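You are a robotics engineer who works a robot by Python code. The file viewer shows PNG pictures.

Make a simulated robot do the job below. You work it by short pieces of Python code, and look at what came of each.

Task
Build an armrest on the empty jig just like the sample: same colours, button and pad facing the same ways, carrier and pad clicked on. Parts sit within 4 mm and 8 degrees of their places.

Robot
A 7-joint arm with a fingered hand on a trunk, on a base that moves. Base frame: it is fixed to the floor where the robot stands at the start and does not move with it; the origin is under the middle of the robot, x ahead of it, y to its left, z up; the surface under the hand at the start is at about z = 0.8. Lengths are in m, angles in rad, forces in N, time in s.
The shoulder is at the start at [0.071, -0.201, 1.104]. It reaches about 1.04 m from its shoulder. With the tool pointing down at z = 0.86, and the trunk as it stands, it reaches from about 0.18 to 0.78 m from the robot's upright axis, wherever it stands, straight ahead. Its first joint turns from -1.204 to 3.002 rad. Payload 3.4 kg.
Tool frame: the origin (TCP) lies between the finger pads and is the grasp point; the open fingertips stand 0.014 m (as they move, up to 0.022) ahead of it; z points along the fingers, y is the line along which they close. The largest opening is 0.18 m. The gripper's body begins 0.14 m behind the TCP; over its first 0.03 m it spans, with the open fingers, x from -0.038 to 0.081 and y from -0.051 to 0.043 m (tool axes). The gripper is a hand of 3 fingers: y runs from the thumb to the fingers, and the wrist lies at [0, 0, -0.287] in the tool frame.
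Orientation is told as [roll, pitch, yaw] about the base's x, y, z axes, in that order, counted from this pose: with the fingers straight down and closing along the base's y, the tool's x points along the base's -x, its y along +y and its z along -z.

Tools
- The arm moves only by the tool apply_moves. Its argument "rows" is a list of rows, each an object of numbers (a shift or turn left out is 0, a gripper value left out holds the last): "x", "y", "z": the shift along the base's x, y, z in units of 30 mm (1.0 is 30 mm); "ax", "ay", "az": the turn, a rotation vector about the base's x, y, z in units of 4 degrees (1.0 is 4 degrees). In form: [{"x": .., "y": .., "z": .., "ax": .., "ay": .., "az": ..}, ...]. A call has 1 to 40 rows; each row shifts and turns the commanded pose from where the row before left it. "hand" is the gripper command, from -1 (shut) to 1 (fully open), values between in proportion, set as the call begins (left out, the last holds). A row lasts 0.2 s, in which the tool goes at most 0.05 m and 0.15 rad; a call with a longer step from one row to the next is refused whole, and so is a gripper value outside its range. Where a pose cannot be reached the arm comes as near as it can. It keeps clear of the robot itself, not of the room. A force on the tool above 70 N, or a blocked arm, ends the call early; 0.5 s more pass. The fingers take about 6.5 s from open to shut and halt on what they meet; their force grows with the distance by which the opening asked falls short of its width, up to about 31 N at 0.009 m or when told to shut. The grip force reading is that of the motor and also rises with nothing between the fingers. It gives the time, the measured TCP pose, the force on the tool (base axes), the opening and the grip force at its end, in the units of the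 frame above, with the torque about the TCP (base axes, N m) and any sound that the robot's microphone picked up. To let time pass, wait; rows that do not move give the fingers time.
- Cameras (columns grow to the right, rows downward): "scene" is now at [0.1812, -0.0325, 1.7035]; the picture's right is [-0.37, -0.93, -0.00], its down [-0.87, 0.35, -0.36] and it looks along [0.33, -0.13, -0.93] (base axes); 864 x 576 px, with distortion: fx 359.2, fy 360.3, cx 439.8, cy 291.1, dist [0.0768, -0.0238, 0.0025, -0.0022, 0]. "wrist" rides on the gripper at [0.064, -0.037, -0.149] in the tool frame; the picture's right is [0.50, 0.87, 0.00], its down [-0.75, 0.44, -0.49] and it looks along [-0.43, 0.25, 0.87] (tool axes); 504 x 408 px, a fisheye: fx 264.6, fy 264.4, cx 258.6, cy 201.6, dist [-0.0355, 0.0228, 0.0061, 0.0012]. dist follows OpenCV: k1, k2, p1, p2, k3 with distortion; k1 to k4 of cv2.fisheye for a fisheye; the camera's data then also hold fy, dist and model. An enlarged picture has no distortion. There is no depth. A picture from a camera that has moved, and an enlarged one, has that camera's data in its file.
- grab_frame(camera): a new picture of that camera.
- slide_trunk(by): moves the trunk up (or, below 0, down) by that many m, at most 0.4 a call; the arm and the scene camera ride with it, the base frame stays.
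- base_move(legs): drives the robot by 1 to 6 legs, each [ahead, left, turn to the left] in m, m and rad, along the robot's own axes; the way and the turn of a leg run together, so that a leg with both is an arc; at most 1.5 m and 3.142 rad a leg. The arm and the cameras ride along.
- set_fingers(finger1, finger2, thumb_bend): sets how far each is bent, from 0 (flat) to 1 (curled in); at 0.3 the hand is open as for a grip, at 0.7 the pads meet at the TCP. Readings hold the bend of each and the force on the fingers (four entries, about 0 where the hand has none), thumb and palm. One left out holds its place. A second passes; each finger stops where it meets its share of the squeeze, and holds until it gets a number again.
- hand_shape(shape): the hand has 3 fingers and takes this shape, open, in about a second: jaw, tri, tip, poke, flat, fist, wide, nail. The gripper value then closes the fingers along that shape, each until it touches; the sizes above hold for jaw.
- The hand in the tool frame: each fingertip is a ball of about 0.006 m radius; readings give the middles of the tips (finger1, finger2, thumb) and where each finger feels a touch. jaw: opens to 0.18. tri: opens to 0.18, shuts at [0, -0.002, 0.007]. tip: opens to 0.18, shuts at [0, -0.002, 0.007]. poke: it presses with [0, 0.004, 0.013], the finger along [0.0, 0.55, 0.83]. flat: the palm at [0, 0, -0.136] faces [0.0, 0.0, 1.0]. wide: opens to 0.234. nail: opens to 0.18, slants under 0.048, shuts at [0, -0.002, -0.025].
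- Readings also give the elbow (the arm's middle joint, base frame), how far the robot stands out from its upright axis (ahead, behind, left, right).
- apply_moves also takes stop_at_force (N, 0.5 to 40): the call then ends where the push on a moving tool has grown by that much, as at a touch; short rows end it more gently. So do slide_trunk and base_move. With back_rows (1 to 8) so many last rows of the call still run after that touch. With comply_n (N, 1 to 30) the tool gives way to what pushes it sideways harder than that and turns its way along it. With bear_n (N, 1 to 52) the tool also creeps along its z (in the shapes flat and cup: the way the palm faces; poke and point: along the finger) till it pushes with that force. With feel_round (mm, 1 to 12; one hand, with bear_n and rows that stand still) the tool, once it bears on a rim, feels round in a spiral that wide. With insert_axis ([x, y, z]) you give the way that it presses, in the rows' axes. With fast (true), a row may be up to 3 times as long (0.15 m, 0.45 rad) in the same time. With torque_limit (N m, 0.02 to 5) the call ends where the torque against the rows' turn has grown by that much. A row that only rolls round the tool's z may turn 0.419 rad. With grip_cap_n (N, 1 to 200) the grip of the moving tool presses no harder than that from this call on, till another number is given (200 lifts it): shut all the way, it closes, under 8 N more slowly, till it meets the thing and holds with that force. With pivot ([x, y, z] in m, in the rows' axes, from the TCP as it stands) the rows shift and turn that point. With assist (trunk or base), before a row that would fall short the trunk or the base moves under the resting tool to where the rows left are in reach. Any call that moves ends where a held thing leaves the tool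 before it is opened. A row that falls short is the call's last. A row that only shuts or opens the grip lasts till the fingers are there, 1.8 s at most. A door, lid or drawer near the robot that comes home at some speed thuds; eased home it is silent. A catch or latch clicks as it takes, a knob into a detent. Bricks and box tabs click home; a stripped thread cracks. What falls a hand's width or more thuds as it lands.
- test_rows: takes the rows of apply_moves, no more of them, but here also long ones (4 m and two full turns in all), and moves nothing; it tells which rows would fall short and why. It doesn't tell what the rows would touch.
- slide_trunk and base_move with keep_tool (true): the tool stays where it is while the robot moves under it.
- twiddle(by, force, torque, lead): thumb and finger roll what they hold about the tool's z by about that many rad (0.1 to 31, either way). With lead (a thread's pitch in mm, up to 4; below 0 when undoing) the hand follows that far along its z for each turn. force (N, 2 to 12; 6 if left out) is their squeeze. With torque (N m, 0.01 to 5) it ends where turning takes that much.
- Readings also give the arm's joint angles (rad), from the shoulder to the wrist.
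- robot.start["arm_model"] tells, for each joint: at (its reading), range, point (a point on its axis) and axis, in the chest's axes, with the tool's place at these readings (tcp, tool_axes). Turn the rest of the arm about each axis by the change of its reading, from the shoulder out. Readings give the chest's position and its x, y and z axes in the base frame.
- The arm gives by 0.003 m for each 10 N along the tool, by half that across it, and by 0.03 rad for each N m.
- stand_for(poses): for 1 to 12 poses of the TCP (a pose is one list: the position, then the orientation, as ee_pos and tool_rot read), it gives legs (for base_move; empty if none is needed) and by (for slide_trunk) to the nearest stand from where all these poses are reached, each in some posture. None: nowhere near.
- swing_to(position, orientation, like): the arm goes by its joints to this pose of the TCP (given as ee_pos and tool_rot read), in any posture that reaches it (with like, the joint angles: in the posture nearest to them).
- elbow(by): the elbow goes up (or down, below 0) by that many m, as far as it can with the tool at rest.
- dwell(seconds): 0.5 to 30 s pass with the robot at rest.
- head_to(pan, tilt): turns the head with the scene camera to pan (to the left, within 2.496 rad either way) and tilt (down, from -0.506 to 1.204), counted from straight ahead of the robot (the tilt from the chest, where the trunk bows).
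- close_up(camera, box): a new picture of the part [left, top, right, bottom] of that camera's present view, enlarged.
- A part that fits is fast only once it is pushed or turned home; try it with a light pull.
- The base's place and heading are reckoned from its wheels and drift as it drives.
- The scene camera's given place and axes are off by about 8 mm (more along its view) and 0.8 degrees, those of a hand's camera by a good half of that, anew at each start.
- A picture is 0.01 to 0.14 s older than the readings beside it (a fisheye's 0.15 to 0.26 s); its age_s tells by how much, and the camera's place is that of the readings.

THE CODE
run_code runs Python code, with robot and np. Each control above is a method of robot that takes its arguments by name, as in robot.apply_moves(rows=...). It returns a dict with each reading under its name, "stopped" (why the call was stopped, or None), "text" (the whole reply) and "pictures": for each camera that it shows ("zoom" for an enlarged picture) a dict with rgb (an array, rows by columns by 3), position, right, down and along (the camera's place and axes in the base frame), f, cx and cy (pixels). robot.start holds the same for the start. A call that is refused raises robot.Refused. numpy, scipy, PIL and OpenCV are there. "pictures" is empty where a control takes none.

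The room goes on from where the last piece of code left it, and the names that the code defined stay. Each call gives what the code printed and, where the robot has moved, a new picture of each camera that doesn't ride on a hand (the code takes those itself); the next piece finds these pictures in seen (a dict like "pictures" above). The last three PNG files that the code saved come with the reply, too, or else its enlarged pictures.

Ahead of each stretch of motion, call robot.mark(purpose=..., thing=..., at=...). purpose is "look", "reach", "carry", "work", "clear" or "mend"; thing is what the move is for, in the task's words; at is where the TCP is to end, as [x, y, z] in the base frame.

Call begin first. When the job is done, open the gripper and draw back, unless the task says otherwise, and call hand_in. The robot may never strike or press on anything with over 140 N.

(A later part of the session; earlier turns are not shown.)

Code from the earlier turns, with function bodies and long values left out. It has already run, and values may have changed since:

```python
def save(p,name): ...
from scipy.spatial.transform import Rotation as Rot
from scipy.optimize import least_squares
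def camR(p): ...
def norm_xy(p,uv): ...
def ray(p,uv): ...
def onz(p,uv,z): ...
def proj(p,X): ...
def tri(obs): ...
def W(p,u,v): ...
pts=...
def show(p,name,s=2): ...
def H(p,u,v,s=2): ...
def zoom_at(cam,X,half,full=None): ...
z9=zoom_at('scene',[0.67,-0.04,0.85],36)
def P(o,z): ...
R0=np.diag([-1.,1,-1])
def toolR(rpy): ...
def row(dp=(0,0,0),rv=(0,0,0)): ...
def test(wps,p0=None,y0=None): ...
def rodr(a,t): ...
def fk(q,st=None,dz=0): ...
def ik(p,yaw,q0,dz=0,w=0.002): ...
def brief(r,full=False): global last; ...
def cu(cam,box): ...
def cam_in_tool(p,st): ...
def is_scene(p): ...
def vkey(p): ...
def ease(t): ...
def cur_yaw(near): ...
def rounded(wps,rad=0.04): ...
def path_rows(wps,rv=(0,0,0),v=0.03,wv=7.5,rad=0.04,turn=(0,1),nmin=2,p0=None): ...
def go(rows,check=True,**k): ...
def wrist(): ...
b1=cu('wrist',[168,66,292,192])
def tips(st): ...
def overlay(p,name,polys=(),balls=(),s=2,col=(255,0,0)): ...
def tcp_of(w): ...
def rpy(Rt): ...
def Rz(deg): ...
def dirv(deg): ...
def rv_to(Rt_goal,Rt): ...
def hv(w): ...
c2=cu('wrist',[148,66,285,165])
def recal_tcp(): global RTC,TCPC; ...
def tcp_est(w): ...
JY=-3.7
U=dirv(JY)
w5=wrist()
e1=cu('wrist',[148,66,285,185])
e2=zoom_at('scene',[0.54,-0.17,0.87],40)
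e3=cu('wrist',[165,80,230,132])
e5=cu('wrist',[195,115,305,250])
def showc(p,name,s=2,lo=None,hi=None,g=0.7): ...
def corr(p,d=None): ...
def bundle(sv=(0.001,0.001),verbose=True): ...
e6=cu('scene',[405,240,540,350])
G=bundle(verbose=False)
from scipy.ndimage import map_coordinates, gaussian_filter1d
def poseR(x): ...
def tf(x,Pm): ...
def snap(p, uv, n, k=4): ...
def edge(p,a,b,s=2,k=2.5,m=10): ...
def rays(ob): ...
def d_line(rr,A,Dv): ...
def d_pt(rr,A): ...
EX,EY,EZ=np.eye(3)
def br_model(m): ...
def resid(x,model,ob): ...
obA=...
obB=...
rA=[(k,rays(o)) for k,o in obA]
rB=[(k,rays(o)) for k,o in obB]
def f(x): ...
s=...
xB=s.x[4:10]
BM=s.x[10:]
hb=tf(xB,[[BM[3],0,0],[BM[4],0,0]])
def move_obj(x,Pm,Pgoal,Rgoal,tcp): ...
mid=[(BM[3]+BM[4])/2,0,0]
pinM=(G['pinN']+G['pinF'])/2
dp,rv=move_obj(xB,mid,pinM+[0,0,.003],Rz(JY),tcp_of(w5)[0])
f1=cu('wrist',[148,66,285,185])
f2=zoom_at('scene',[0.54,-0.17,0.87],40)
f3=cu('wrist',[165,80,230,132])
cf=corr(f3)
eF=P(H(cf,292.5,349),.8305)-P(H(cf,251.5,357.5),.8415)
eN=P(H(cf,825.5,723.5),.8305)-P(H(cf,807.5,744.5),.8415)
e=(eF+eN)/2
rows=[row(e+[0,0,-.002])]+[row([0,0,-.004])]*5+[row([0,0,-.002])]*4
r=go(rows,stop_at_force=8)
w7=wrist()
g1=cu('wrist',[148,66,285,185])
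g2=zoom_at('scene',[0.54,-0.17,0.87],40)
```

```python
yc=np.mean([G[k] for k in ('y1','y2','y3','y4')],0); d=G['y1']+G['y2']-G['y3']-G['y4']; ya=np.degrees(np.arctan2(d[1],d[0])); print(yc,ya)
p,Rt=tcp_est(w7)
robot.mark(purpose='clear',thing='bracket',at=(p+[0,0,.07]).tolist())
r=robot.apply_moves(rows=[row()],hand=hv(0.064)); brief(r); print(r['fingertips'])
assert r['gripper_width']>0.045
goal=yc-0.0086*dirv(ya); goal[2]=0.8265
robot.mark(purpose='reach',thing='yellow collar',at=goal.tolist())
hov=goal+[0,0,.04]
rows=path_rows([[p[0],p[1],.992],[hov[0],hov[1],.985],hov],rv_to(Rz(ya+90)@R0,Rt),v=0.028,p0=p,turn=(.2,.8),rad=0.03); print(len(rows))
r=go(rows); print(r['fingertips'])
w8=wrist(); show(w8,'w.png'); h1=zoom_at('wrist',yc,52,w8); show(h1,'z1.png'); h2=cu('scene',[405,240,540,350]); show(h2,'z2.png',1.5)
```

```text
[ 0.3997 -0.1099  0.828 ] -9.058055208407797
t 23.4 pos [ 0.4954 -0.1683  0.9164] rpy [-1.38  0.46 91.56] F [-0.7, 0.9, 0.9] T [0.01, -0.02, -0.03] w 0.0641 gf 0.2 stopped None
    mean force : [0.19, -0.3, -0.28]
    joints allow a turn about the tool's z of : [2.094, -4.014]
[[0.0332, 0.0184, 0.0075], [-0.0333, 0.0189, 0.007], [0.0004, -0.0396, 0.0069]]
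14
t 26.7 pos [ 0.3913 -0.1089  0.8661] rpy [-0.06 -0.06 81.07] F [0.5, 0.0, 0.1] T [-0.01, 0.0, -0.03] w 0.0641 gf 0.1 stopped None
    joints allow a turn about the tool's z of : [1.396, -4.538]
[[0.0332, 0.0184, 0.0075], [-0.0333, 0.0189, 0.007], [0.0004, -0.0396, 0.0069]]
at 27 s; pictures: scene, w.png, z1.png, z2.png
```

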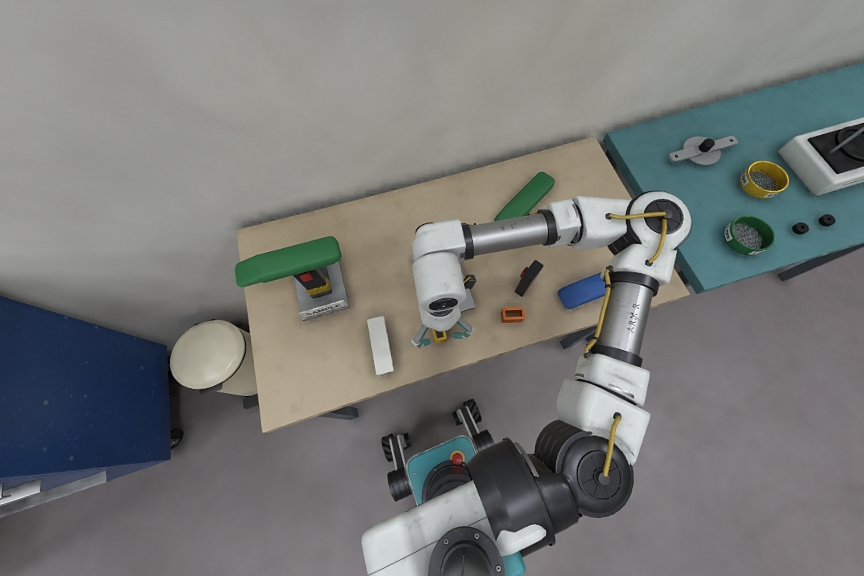

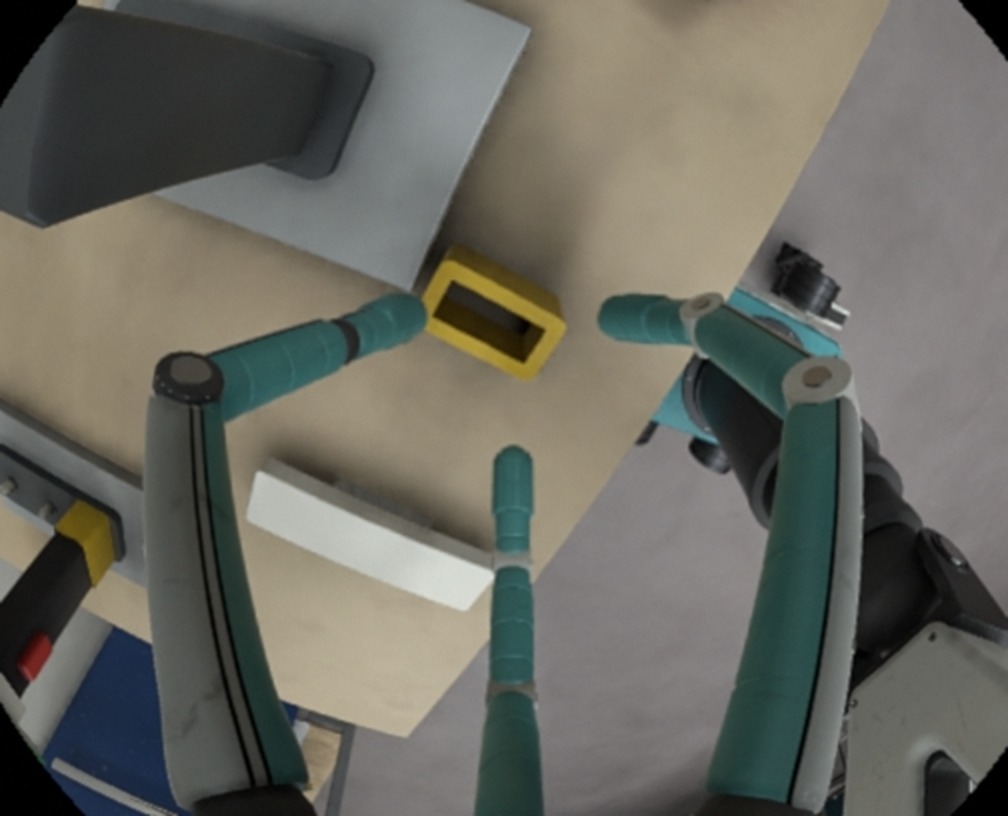

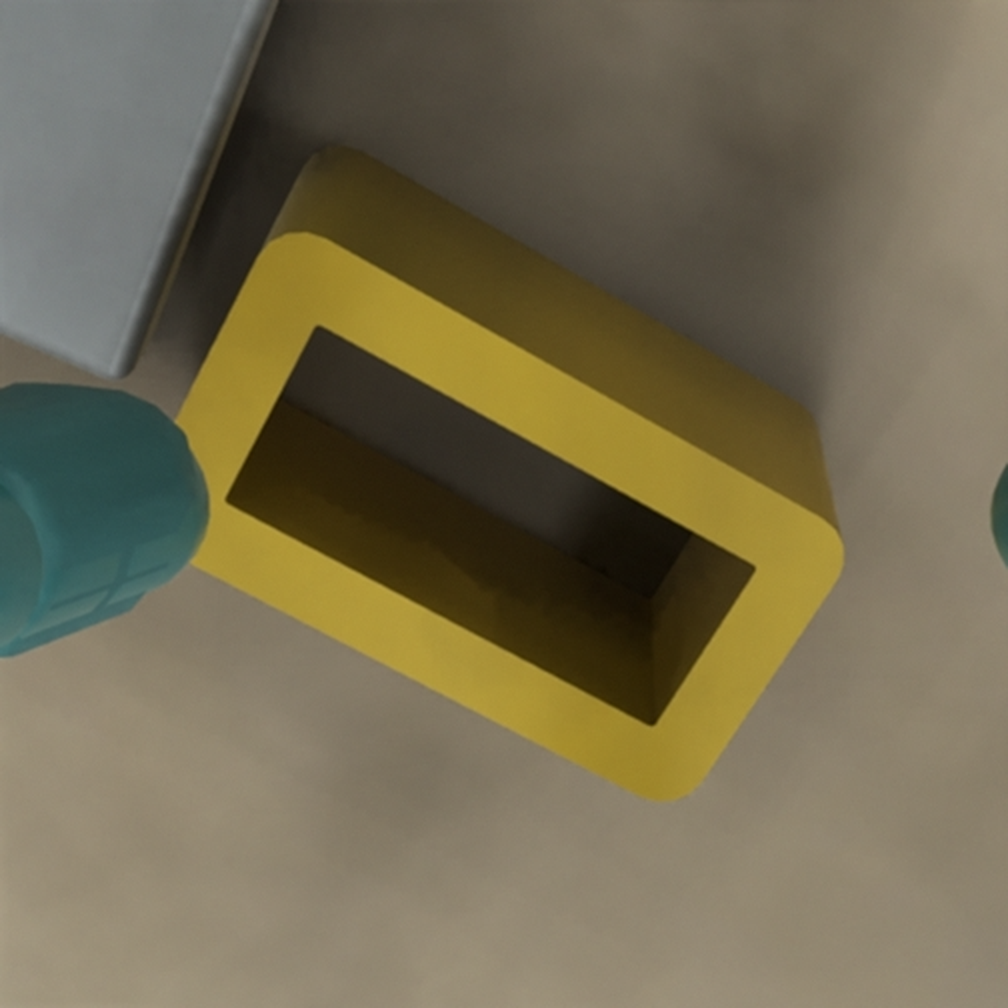

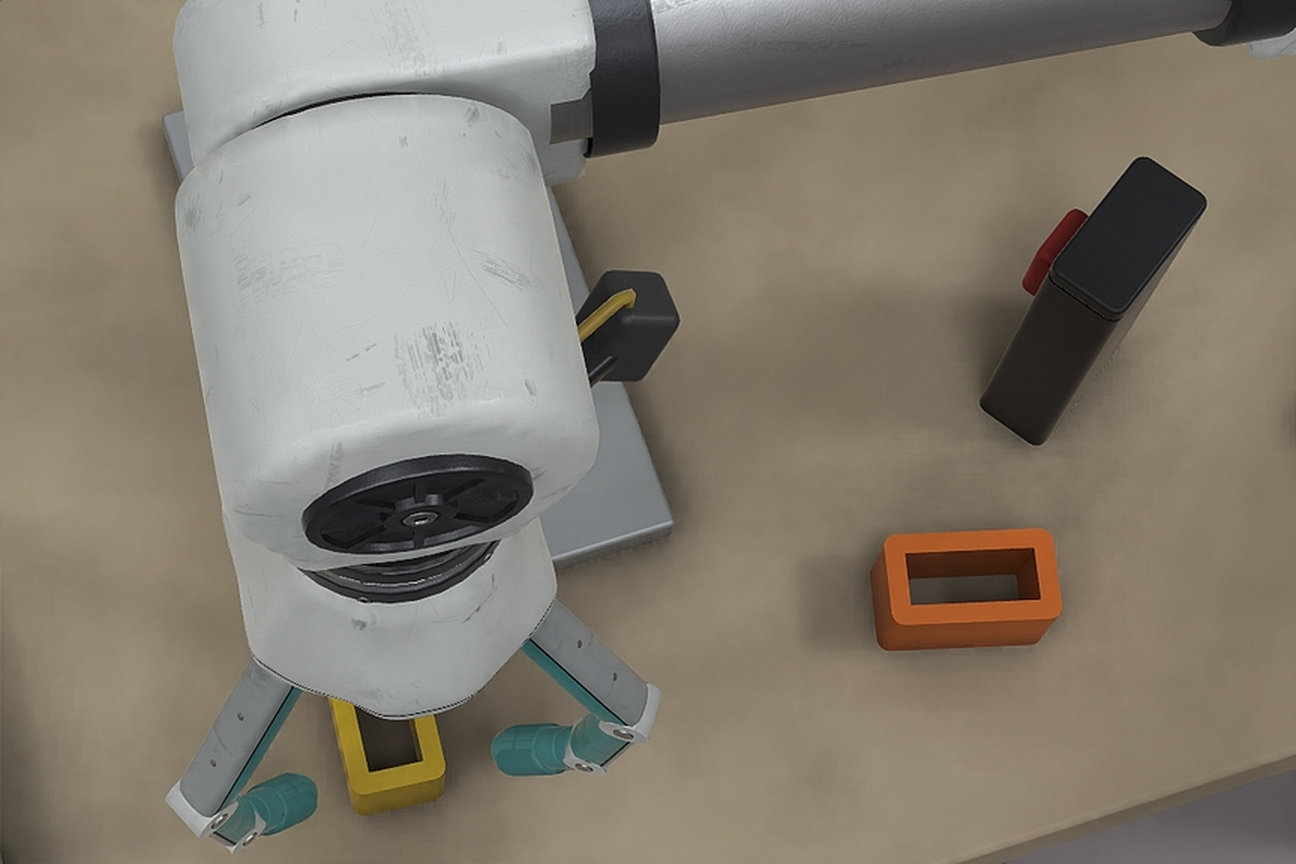

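```python
for n,uv in dict(y1=(225,501),y2=(317,324),y3=(756,568),y4=(654,726),jNL=(122,372)).items(): pts[n].append(H(h1,*uv))
pts['jNR'].append(H(w8,531,28))
G=bundle(verbose=False)
yc=np.mean([G[k] for k in ('y1','y2','y3','y4')],0); d=G['y1']+G['y2']-G['y3']-G['y4']; ya=np.degrees(np.arctan2(d[1],d[0])); print(yc,ya)
ch=corr(h1)
for uv in [(225,501),(317,324),(756,568),(654,726),(225,330),(580,382),(770,680),(420,685)]: print((P(H(ch,*uv),yc[2])-yc)@Rz(ya))
print(tcp_of(w8)[0],rpy(tcp_of(w8)[1]))
h3=cu('wrist',[118,222,252,310]); show(h3,'z1.png'); h4=cu('wrist',[0,240,75,375]); show(h4,'z2.png')
```

```text
cost 57.730055389691735 w [ 1.6184 -3.0159 -4.7736 -7.9095 -1.041  -3.5286] s [ 4.465   0.2445 11.0598 -2.2428 -6.6429 -8.8578]
[ 0.3999 -0.1103  0.8289] -9.06055715544278
[0.0206 0.0086 0.    ]
[ 0.0207 -0.0086  0.    ]
[-0.0205 -0.0086  0.    ]
[-0.0206  0.0084  0.    ]
[ 0.0268 -0.0044  0.    ]
[ 0.0002 -0.015   0.    ]
[-0.027  -0.0004  0.    ]
[-0.0012  0.0152  0.    ]
[ 0.3894 -0.1094  0.8671] [ 0.0073 -0.1039 81.0469]
at 27 s; pictures: z1.png, z2.png
```

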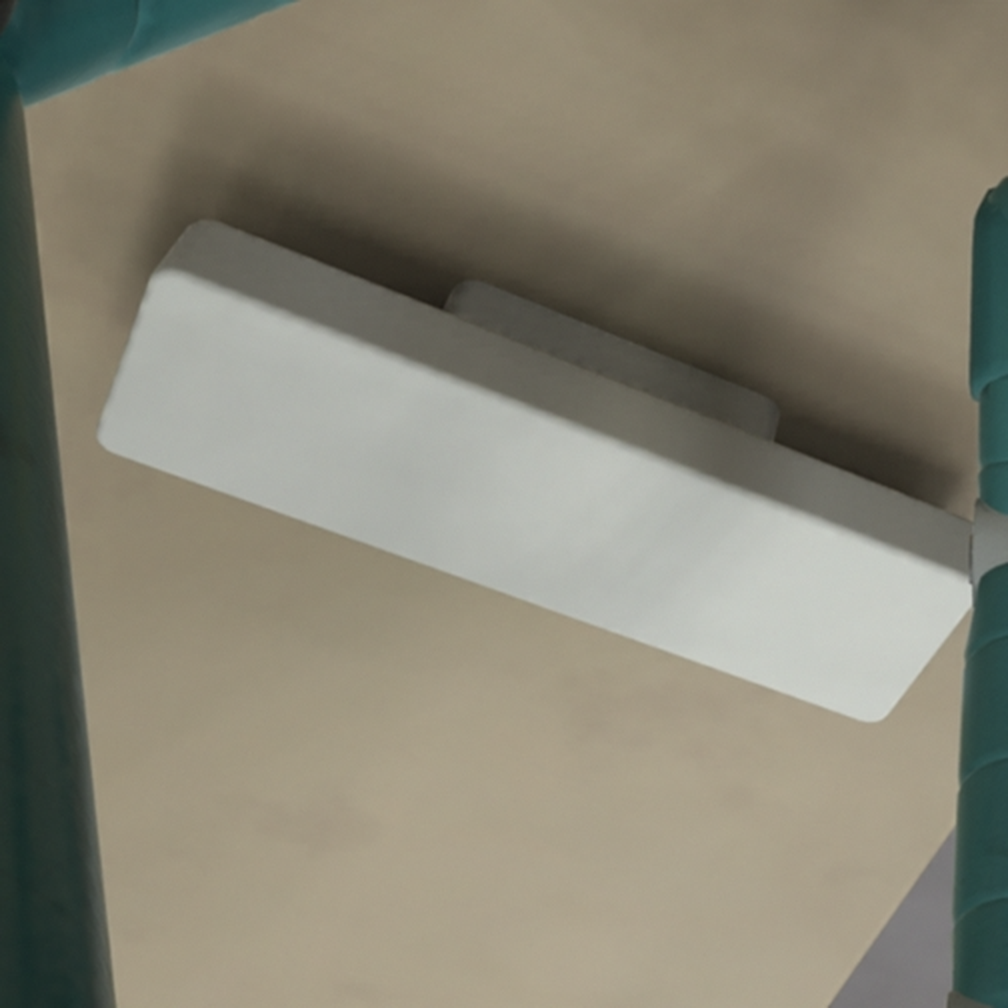

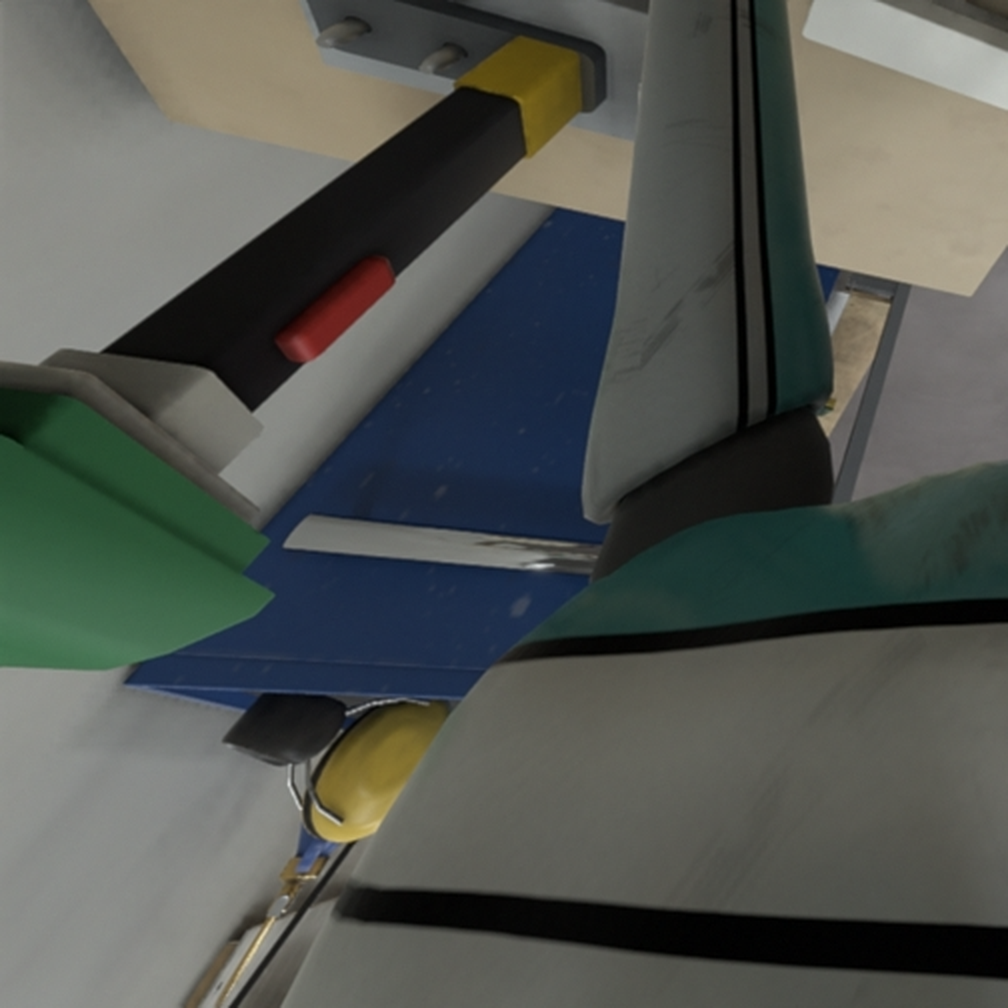

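```python
p,Rt=tcp_of(w8)
goal=yc-0.009*dirv(ya); goal[2]=0.827
robot.mark(purpose='reach',thing='yellow collar',at=goal.tolist())
r=go(path_rows([goal],(0,0,0),v=0.012,p0=p),hand=hv(0.056))
assert np.linalg.norm(r['wrist_force'])<3
r=robot.apply_moves(rows=[row()],hand=-1,grip_cap_n=12); brief(r); print(r['fingertips'],r['finger forces'],r['bend'])
w9=wrist(); show(w9,'w.png'); i1=zoom_at('wrist',yc,60,w9); show(i1,'z1.png')
```

```text
t 28.3 pos [ 0.3946 -0.1077  0.8379] rpy [-2.18 -0.23 80.73] F [0.3, -4.1, 33.8] T [-0.21, -1.04, -0.13] w 0.0571 gf 0.0 stopped None
    touch : [None, None, [0.0012, -0.0321, 0.01]]
    joints allow a turn about the tool's z of : [1.396, -4.538]
Traceback (most recent call last):
  File "code30", line 5, in <module>
    assert np.linalg.norm(r['wrist_force'])<3
           ^^^^^^^^^^^^^^^^^^^^^^^^^^^^^^^^^^
AssertionError
at 28 s; pictures: scene
```

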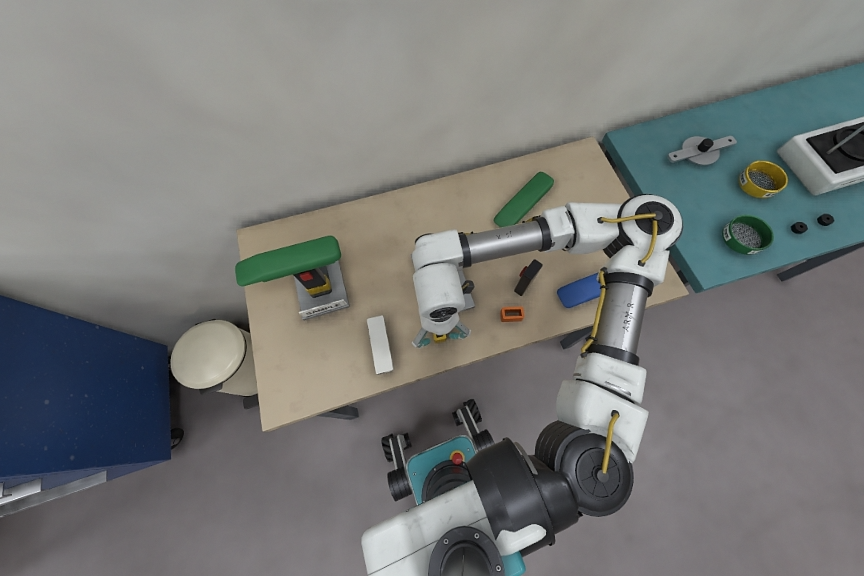

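```python
goal_old=goal.copy(); goal=yc+0.009*dirv(ya); goal[2]=0.827
robot.mark(purpose='mend',thing='yellow collar',at=(goal+[0,0,.025]).tolist())
d=goal-goal_old
r=go([row([0,0,.008]),row([0,0,.011]),row(d*.3+[0,0,.005]),row(d*.45+[0,0,.001]),row(d*.25)]); print(r['fingertips'])
w9=wrist(); show(w9,'w.png'); i1=zoom_at('wrist',yc,60,w9); show(i1,'z1.png'); print(tcp_of(w9)[0],goal,rpy(tcp_of(w9)[1]))
```

```text
t 30.4 pos [ 0.4097 -0.1105  0.8515] rpy [-0.06 -0.11 80.96] F [0.7, -0.5, -0.5] T [-0.01, 0.01, 0.01] w 0.0571 gf 0.1 stopped None
    joints allow a turn about the tool's z of : [1.571, -4.363]
[[0.0301, 0.0174, 0.0072], [-0.0299, 0.0174, 0.0067], [-0.0007, -0.0356, 0.0067]]
[ 0.4102 -0.1133  0.8519] [ 0.4088 -0.1117  0.827 ] [-0.0826 -0.147  80.8995]
at 30 s; pictures: scene, w.png, z1.png
```

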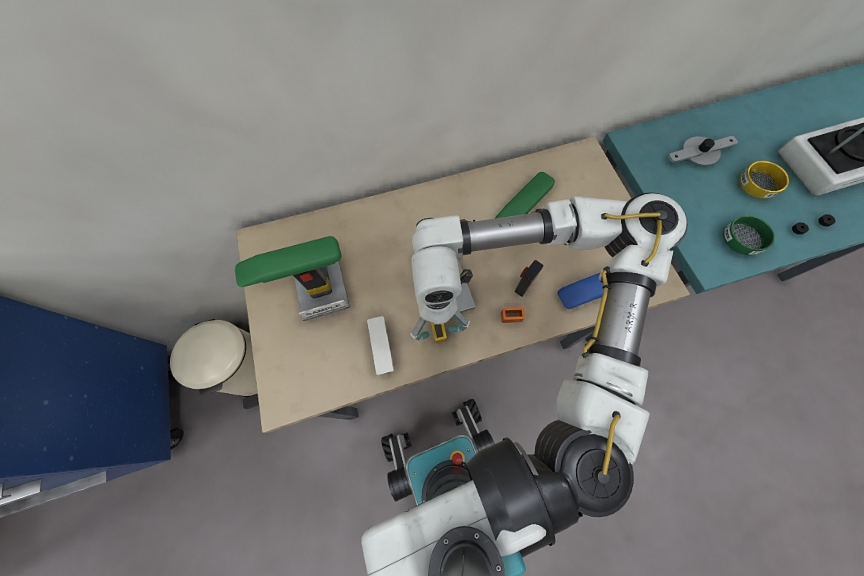

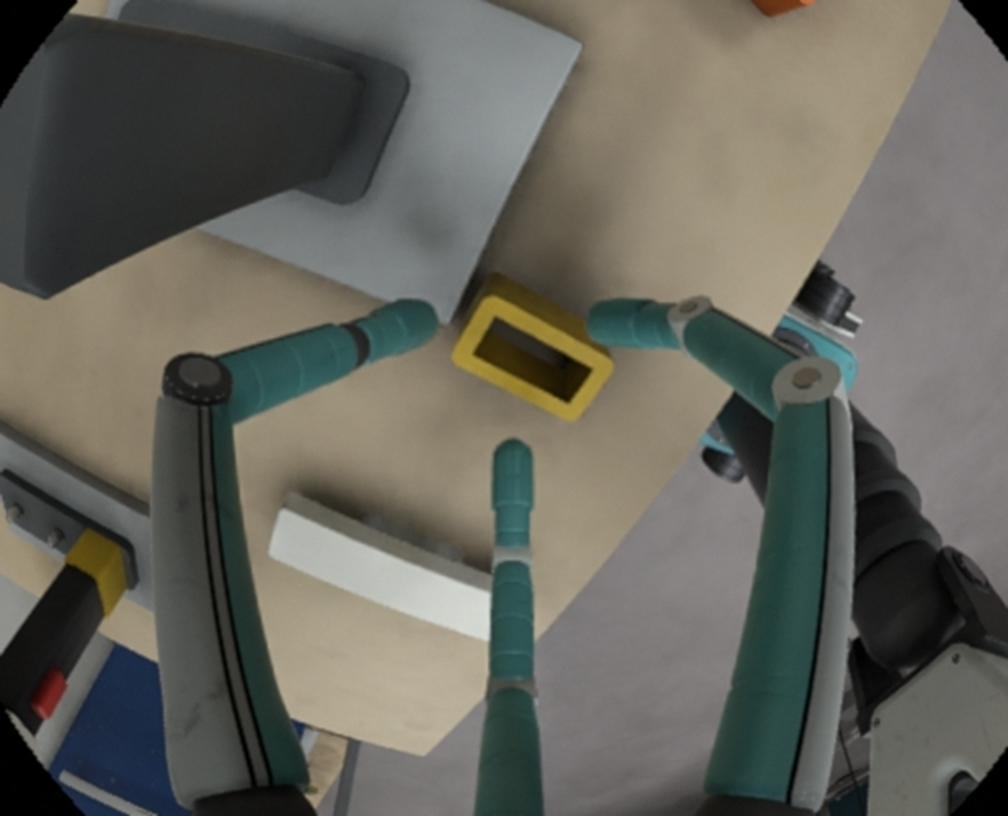

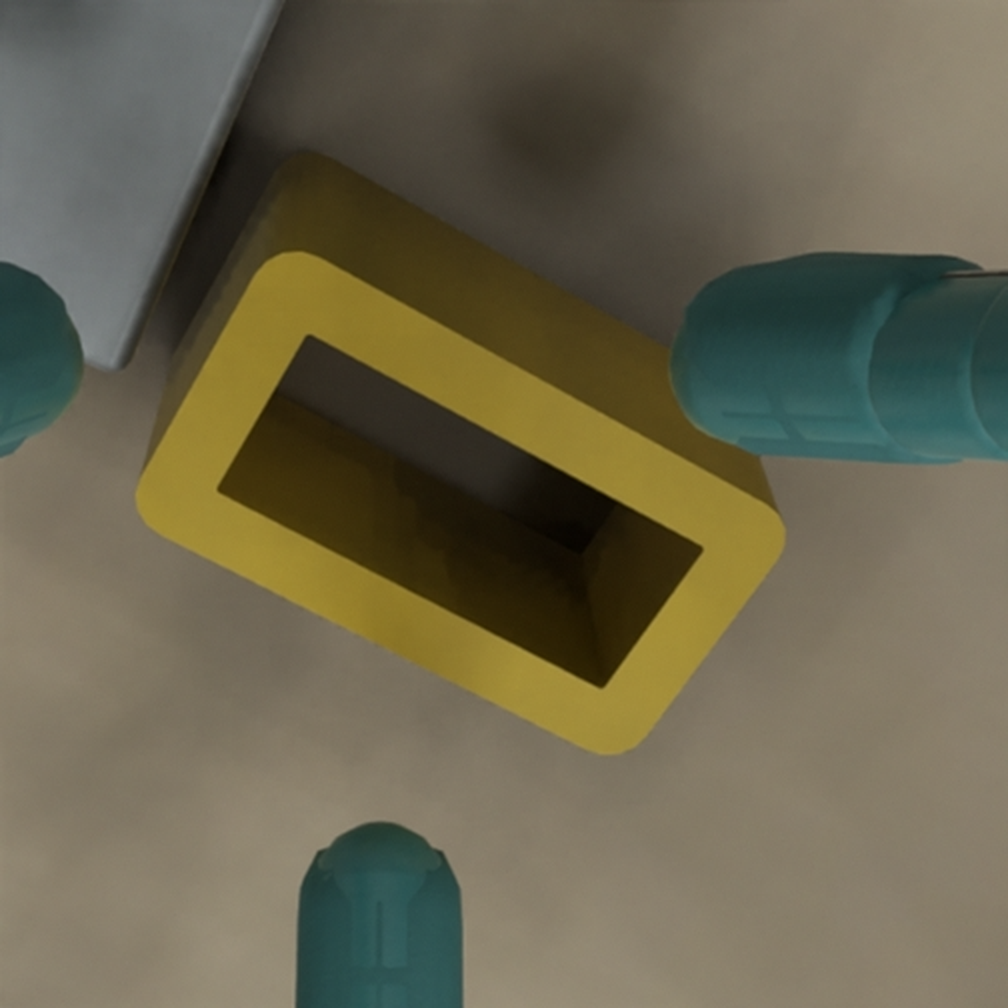

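```python
CM=np.array([[.0206,.00855,.03],[.0206,-.00855,.03],[-.0206,-.00855,.03],[-.0206,.00855,.03]])
def fit_pts(p,uvs,M,x0,free=(0,1,2,5),s=2):
    c=corr(p); uv=(np.array(uvs,float)+.5)/s-.5; x0=np.array(x0,float); free=list(free)
    def f(z):
        x=x0.copy(); x[free]=z; return (proj(c,tf(x,M))-uv).ravel()
    r=least_squares(f,x0[free],x_scale=1e-3); x=x0.copy(); x[free]=r.x; return x,r.fun
x,e=fit_pts(i1,[(216,490),(308,334),(705,549),(604,689)],CM,[.4,-.11,.799,0,0,-.16]); print(x[:3],np.degrees(x[5]),e)
p,Rt=tcp_of(w9); top=x[:3]+[0,0,.03]; rel=Rt.T@(top-p); print('collar top in tool',rel)
assert abs(rel[0])<.003 and abs(rel[1]-.009)<.003
g=top+0.009*dirv(np.degrees(x[5]))-[0,0,.002]
robot.mark(purpose='reach',thing='yellow collar',at=goal.tolist())
r=go(path_rows([g],(0,0,0),v=0.008,p0=p))
assert np.linalg.norm(r['wrist_force'])<3
r=robot.apply_moves(rows=[row()],hand=-1,grip_cap_n=12); brief(r); print(r['fingertips'],r['finger forces'],r['bend'])
w10=wrist(); show(w10,'w.png'); j1=zoom_at('wrist',yc,65,w10); show(j1,'z1.png')
```

```text
[ 0.4022 -0.1124  0.8009] -8.821431893326261 [ 0.1997  0.2    -0.0574 -0.1706  0.1129 -0.1798 -0.2648  0.1632]
collar top in tool [0.0005 0.0081 0.0209]
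t 31.6 pos [ 0.4121 -0.1133  0.8278] rpy [-0.06 -0.11 80.96] F [0.2, 0.2, -0.3] T [-0.02, -0.01, 0.02] w 0.0571 gf 0.1 stopped None
    joints allow a turn about the tool's z of : [1.571, -4.363]
t 33.4 pos [ 0.412  -0.1133  0.8275] rpy [-0.06 -0.11 80.96] F [-0.6, 1.2, -0.4] T [0.02, 0.01, 0.04] w 0.0324 gf 12.1 stopped None
    mean force : [-0.08, 0.11, 0.0]
    touch : [[0.0151, 0.0099, 0.0062], [-0.0145, 0.0099, 0.0079], [0.0001, -0.0156, 0.0057]]
    joints allow a turn about the tool's z of : [1.571, -4.363]
[[0.0192, 0.0104, 0.0067], [-0.0189, 0.0093, 0.0068], [-0.0002, -0.019, 0.0062]] [9.8, 9.9, 0.0, 0.1, 8.8, 0.0] [0.64, 0.63, 0.63]
at 33 s; pictures: scene, w.png, z1.png
```

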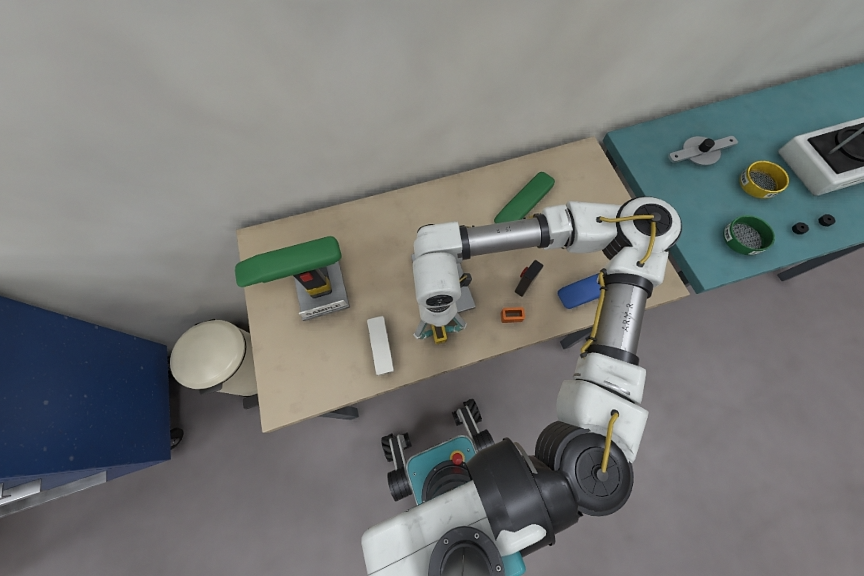

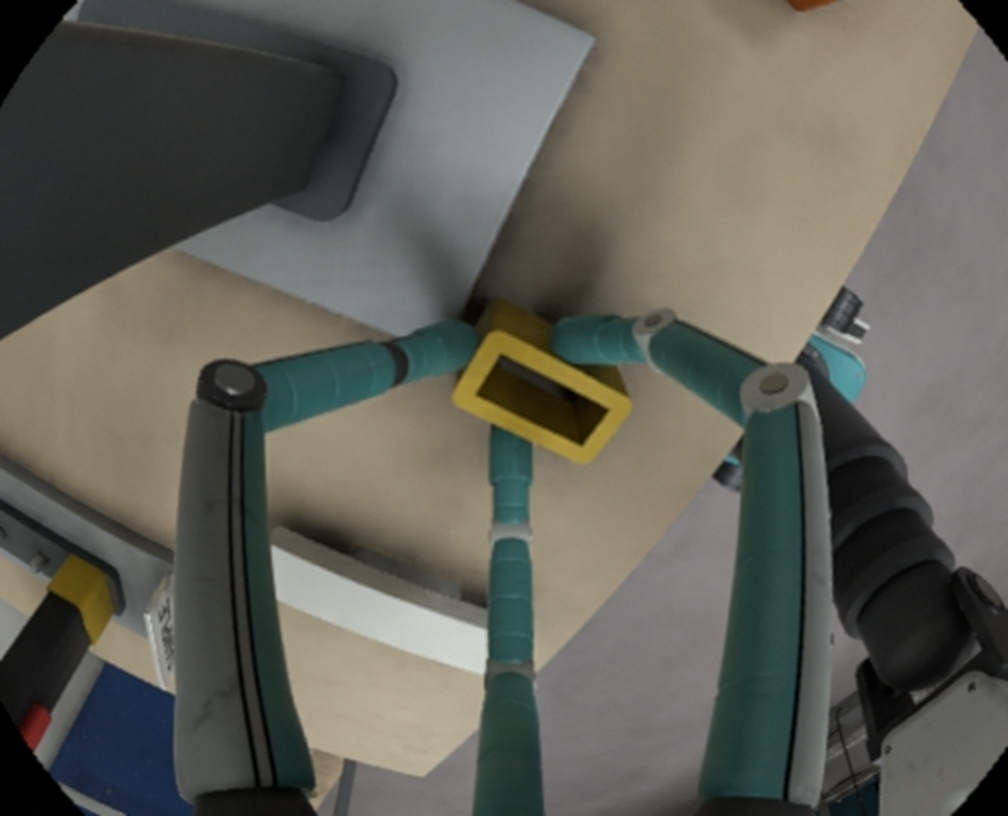

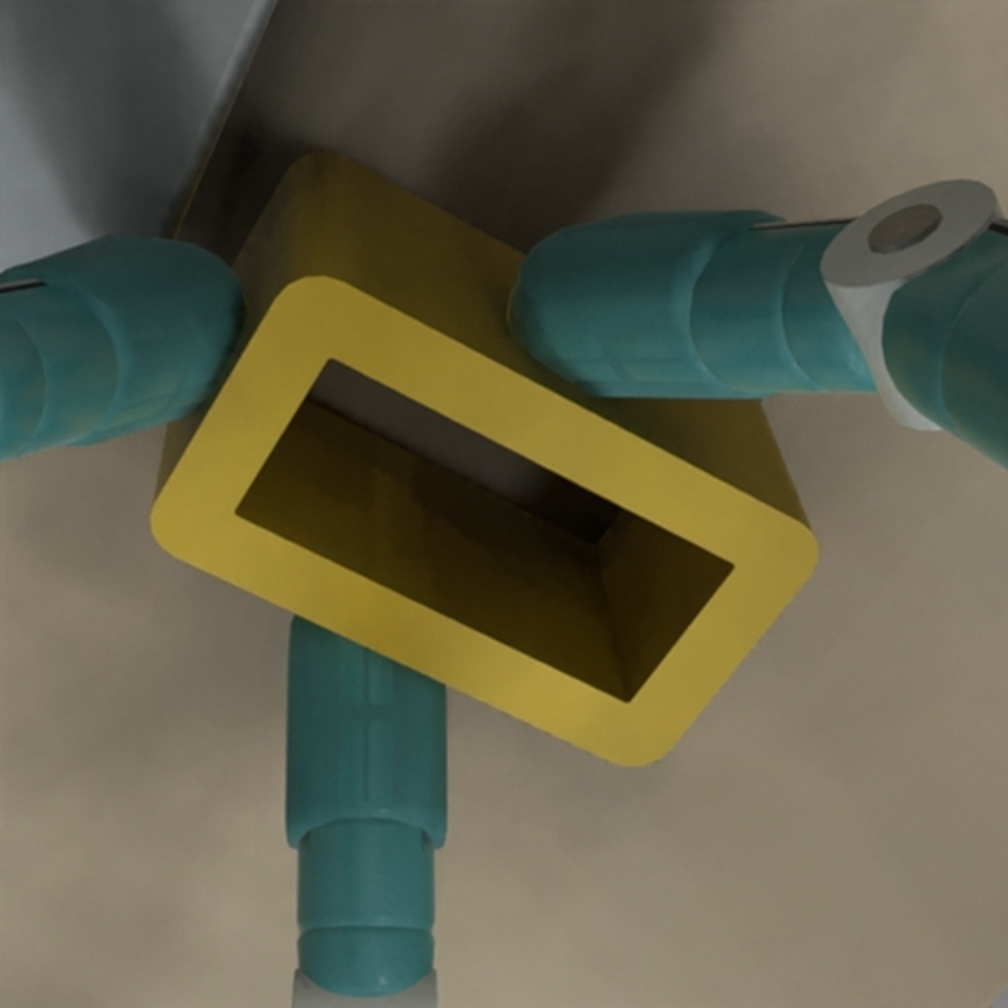

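```python
x,e=fit_pts(j1,[(233,513),(330,358),(736,566),(628,703)],CM,x,free=range(6)); print(x[:3],np.degrees(x[3:]),e)
p,Rt=tcp_of(w10); print('collar bottom in tool',Rt.T@(x[:3]-p))
POST=G['pinN']-BM[3]*U; POST[2]=G['pinN'][2]-0.022+BM[7]; print(POST)
dp,rv=move_obj(x,[0,0,0],POST+[0,0,.009],Rz(JY-90),p); goal=p+dp; print(goal,rv)
p,_=tcp_est(w10)
robot.mark(purpose='carry',thing='yellow collar onto the post',at=[goal[0],goal[1],0.846])
rows=path_rows([[p[0],p[1],goal[2]+.018],goal+[0,0,.014],goal],rv,v=0.027,wv=7.5,p0=p,turn=(.25,.95),rad=0.045); print(len(rows))
r=go(rows); print(r['fingertips'],r['finger forces'])
w11=wrist(); show(w11,'w.png'); k1=cu('wrist',[205,115,325,240]); showc(k1,'z1.png'); k2=cu('scene',[400,235,540,335]); show(k2,'z2.png',1.5)
```

```text
[ 0.4001 -0.1116  0.8018] [-0.3382 -1.918  -9.2488] [-0.      0.0777  0.0019 -0.0858 -0.037   0.0882  0.0366 -0.0791]
collar bottom in tool [-0.0002  0.0108  0.0262]
[ 0.4994 -0.1687  0.9505]
[ 0.4982 -0.1802  0.9853] [  1.8764   1.0199 -84.4367]
20
t 38.4 pos [ 0.4984 -0.1795  0.985 ] rpy [ 1.72 -0.4  -3.67] F [0.0, -0.2, -0.4] T [0.02, 0.01, 0.02] w 0.0313 gf 12.2 stopped None
    touch : [[0.015, 0.0114, 0.0067], [-0.0154, 0.0127, 0.0077], [-0.0008, -0.0139, 0.0057]]
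    joints allow a turn about the tool's z of : [0.524, -5.585]
[[0.0182, 0.0116, 0.0071], [-0.0184, 0.0126, 0.0077], [-0.0002, -0.0175, 0.0058]] [12.6, 12.7, 0.0, 0.0, 4.6, 0.0]
at 38 s; pictures: scene, w.png, z1.png, z2.png
```

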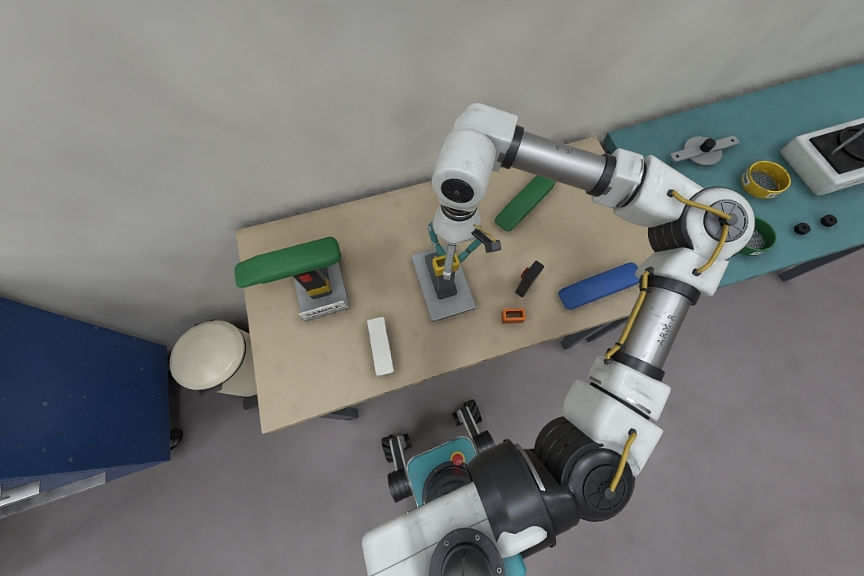

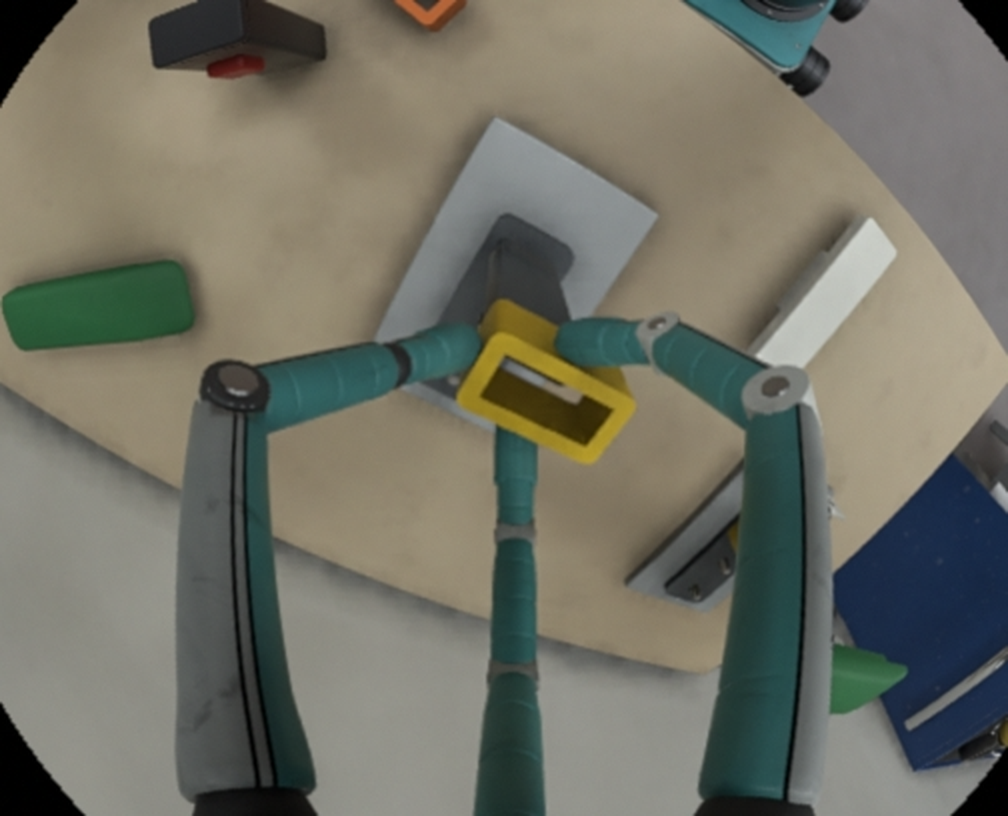

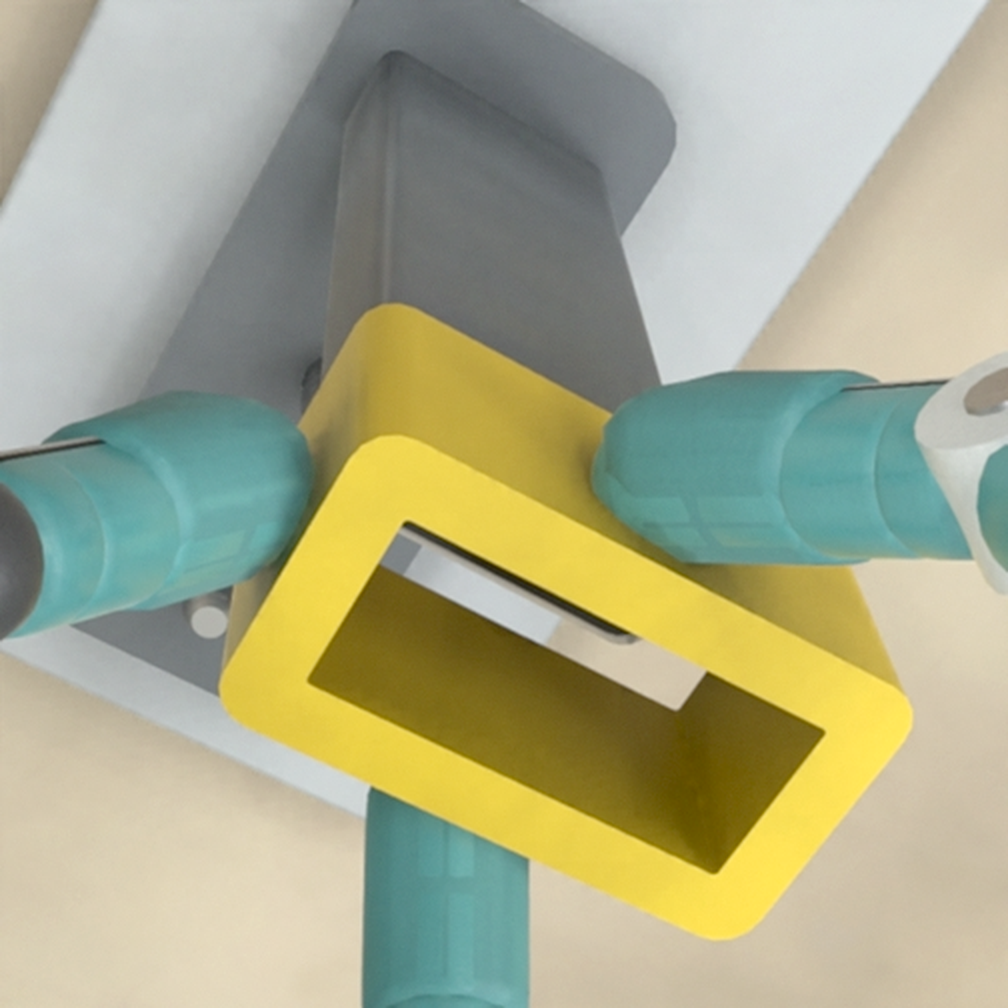

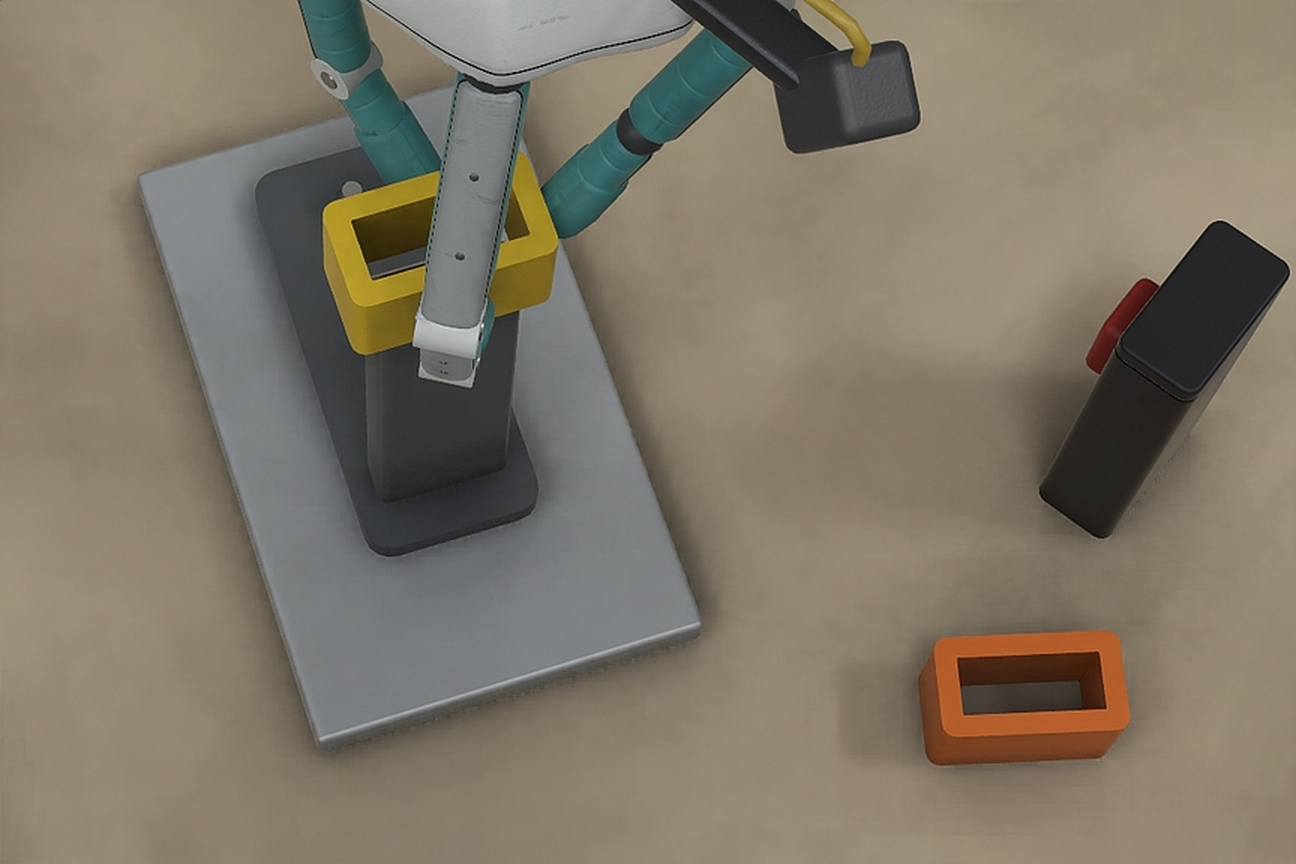

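```python
k3=cu('wrist',[180,50,340,180]); show(k3,'z1.png'); k4=cu('wrist',[70,0,170,50]); show(k4,'z2.png'); k5=cu('wrist',[0,115,105,190]); show(k5,'z3.png')
```

```text
at 38 s; pictures: z1.png, z2.png, z3.png
```

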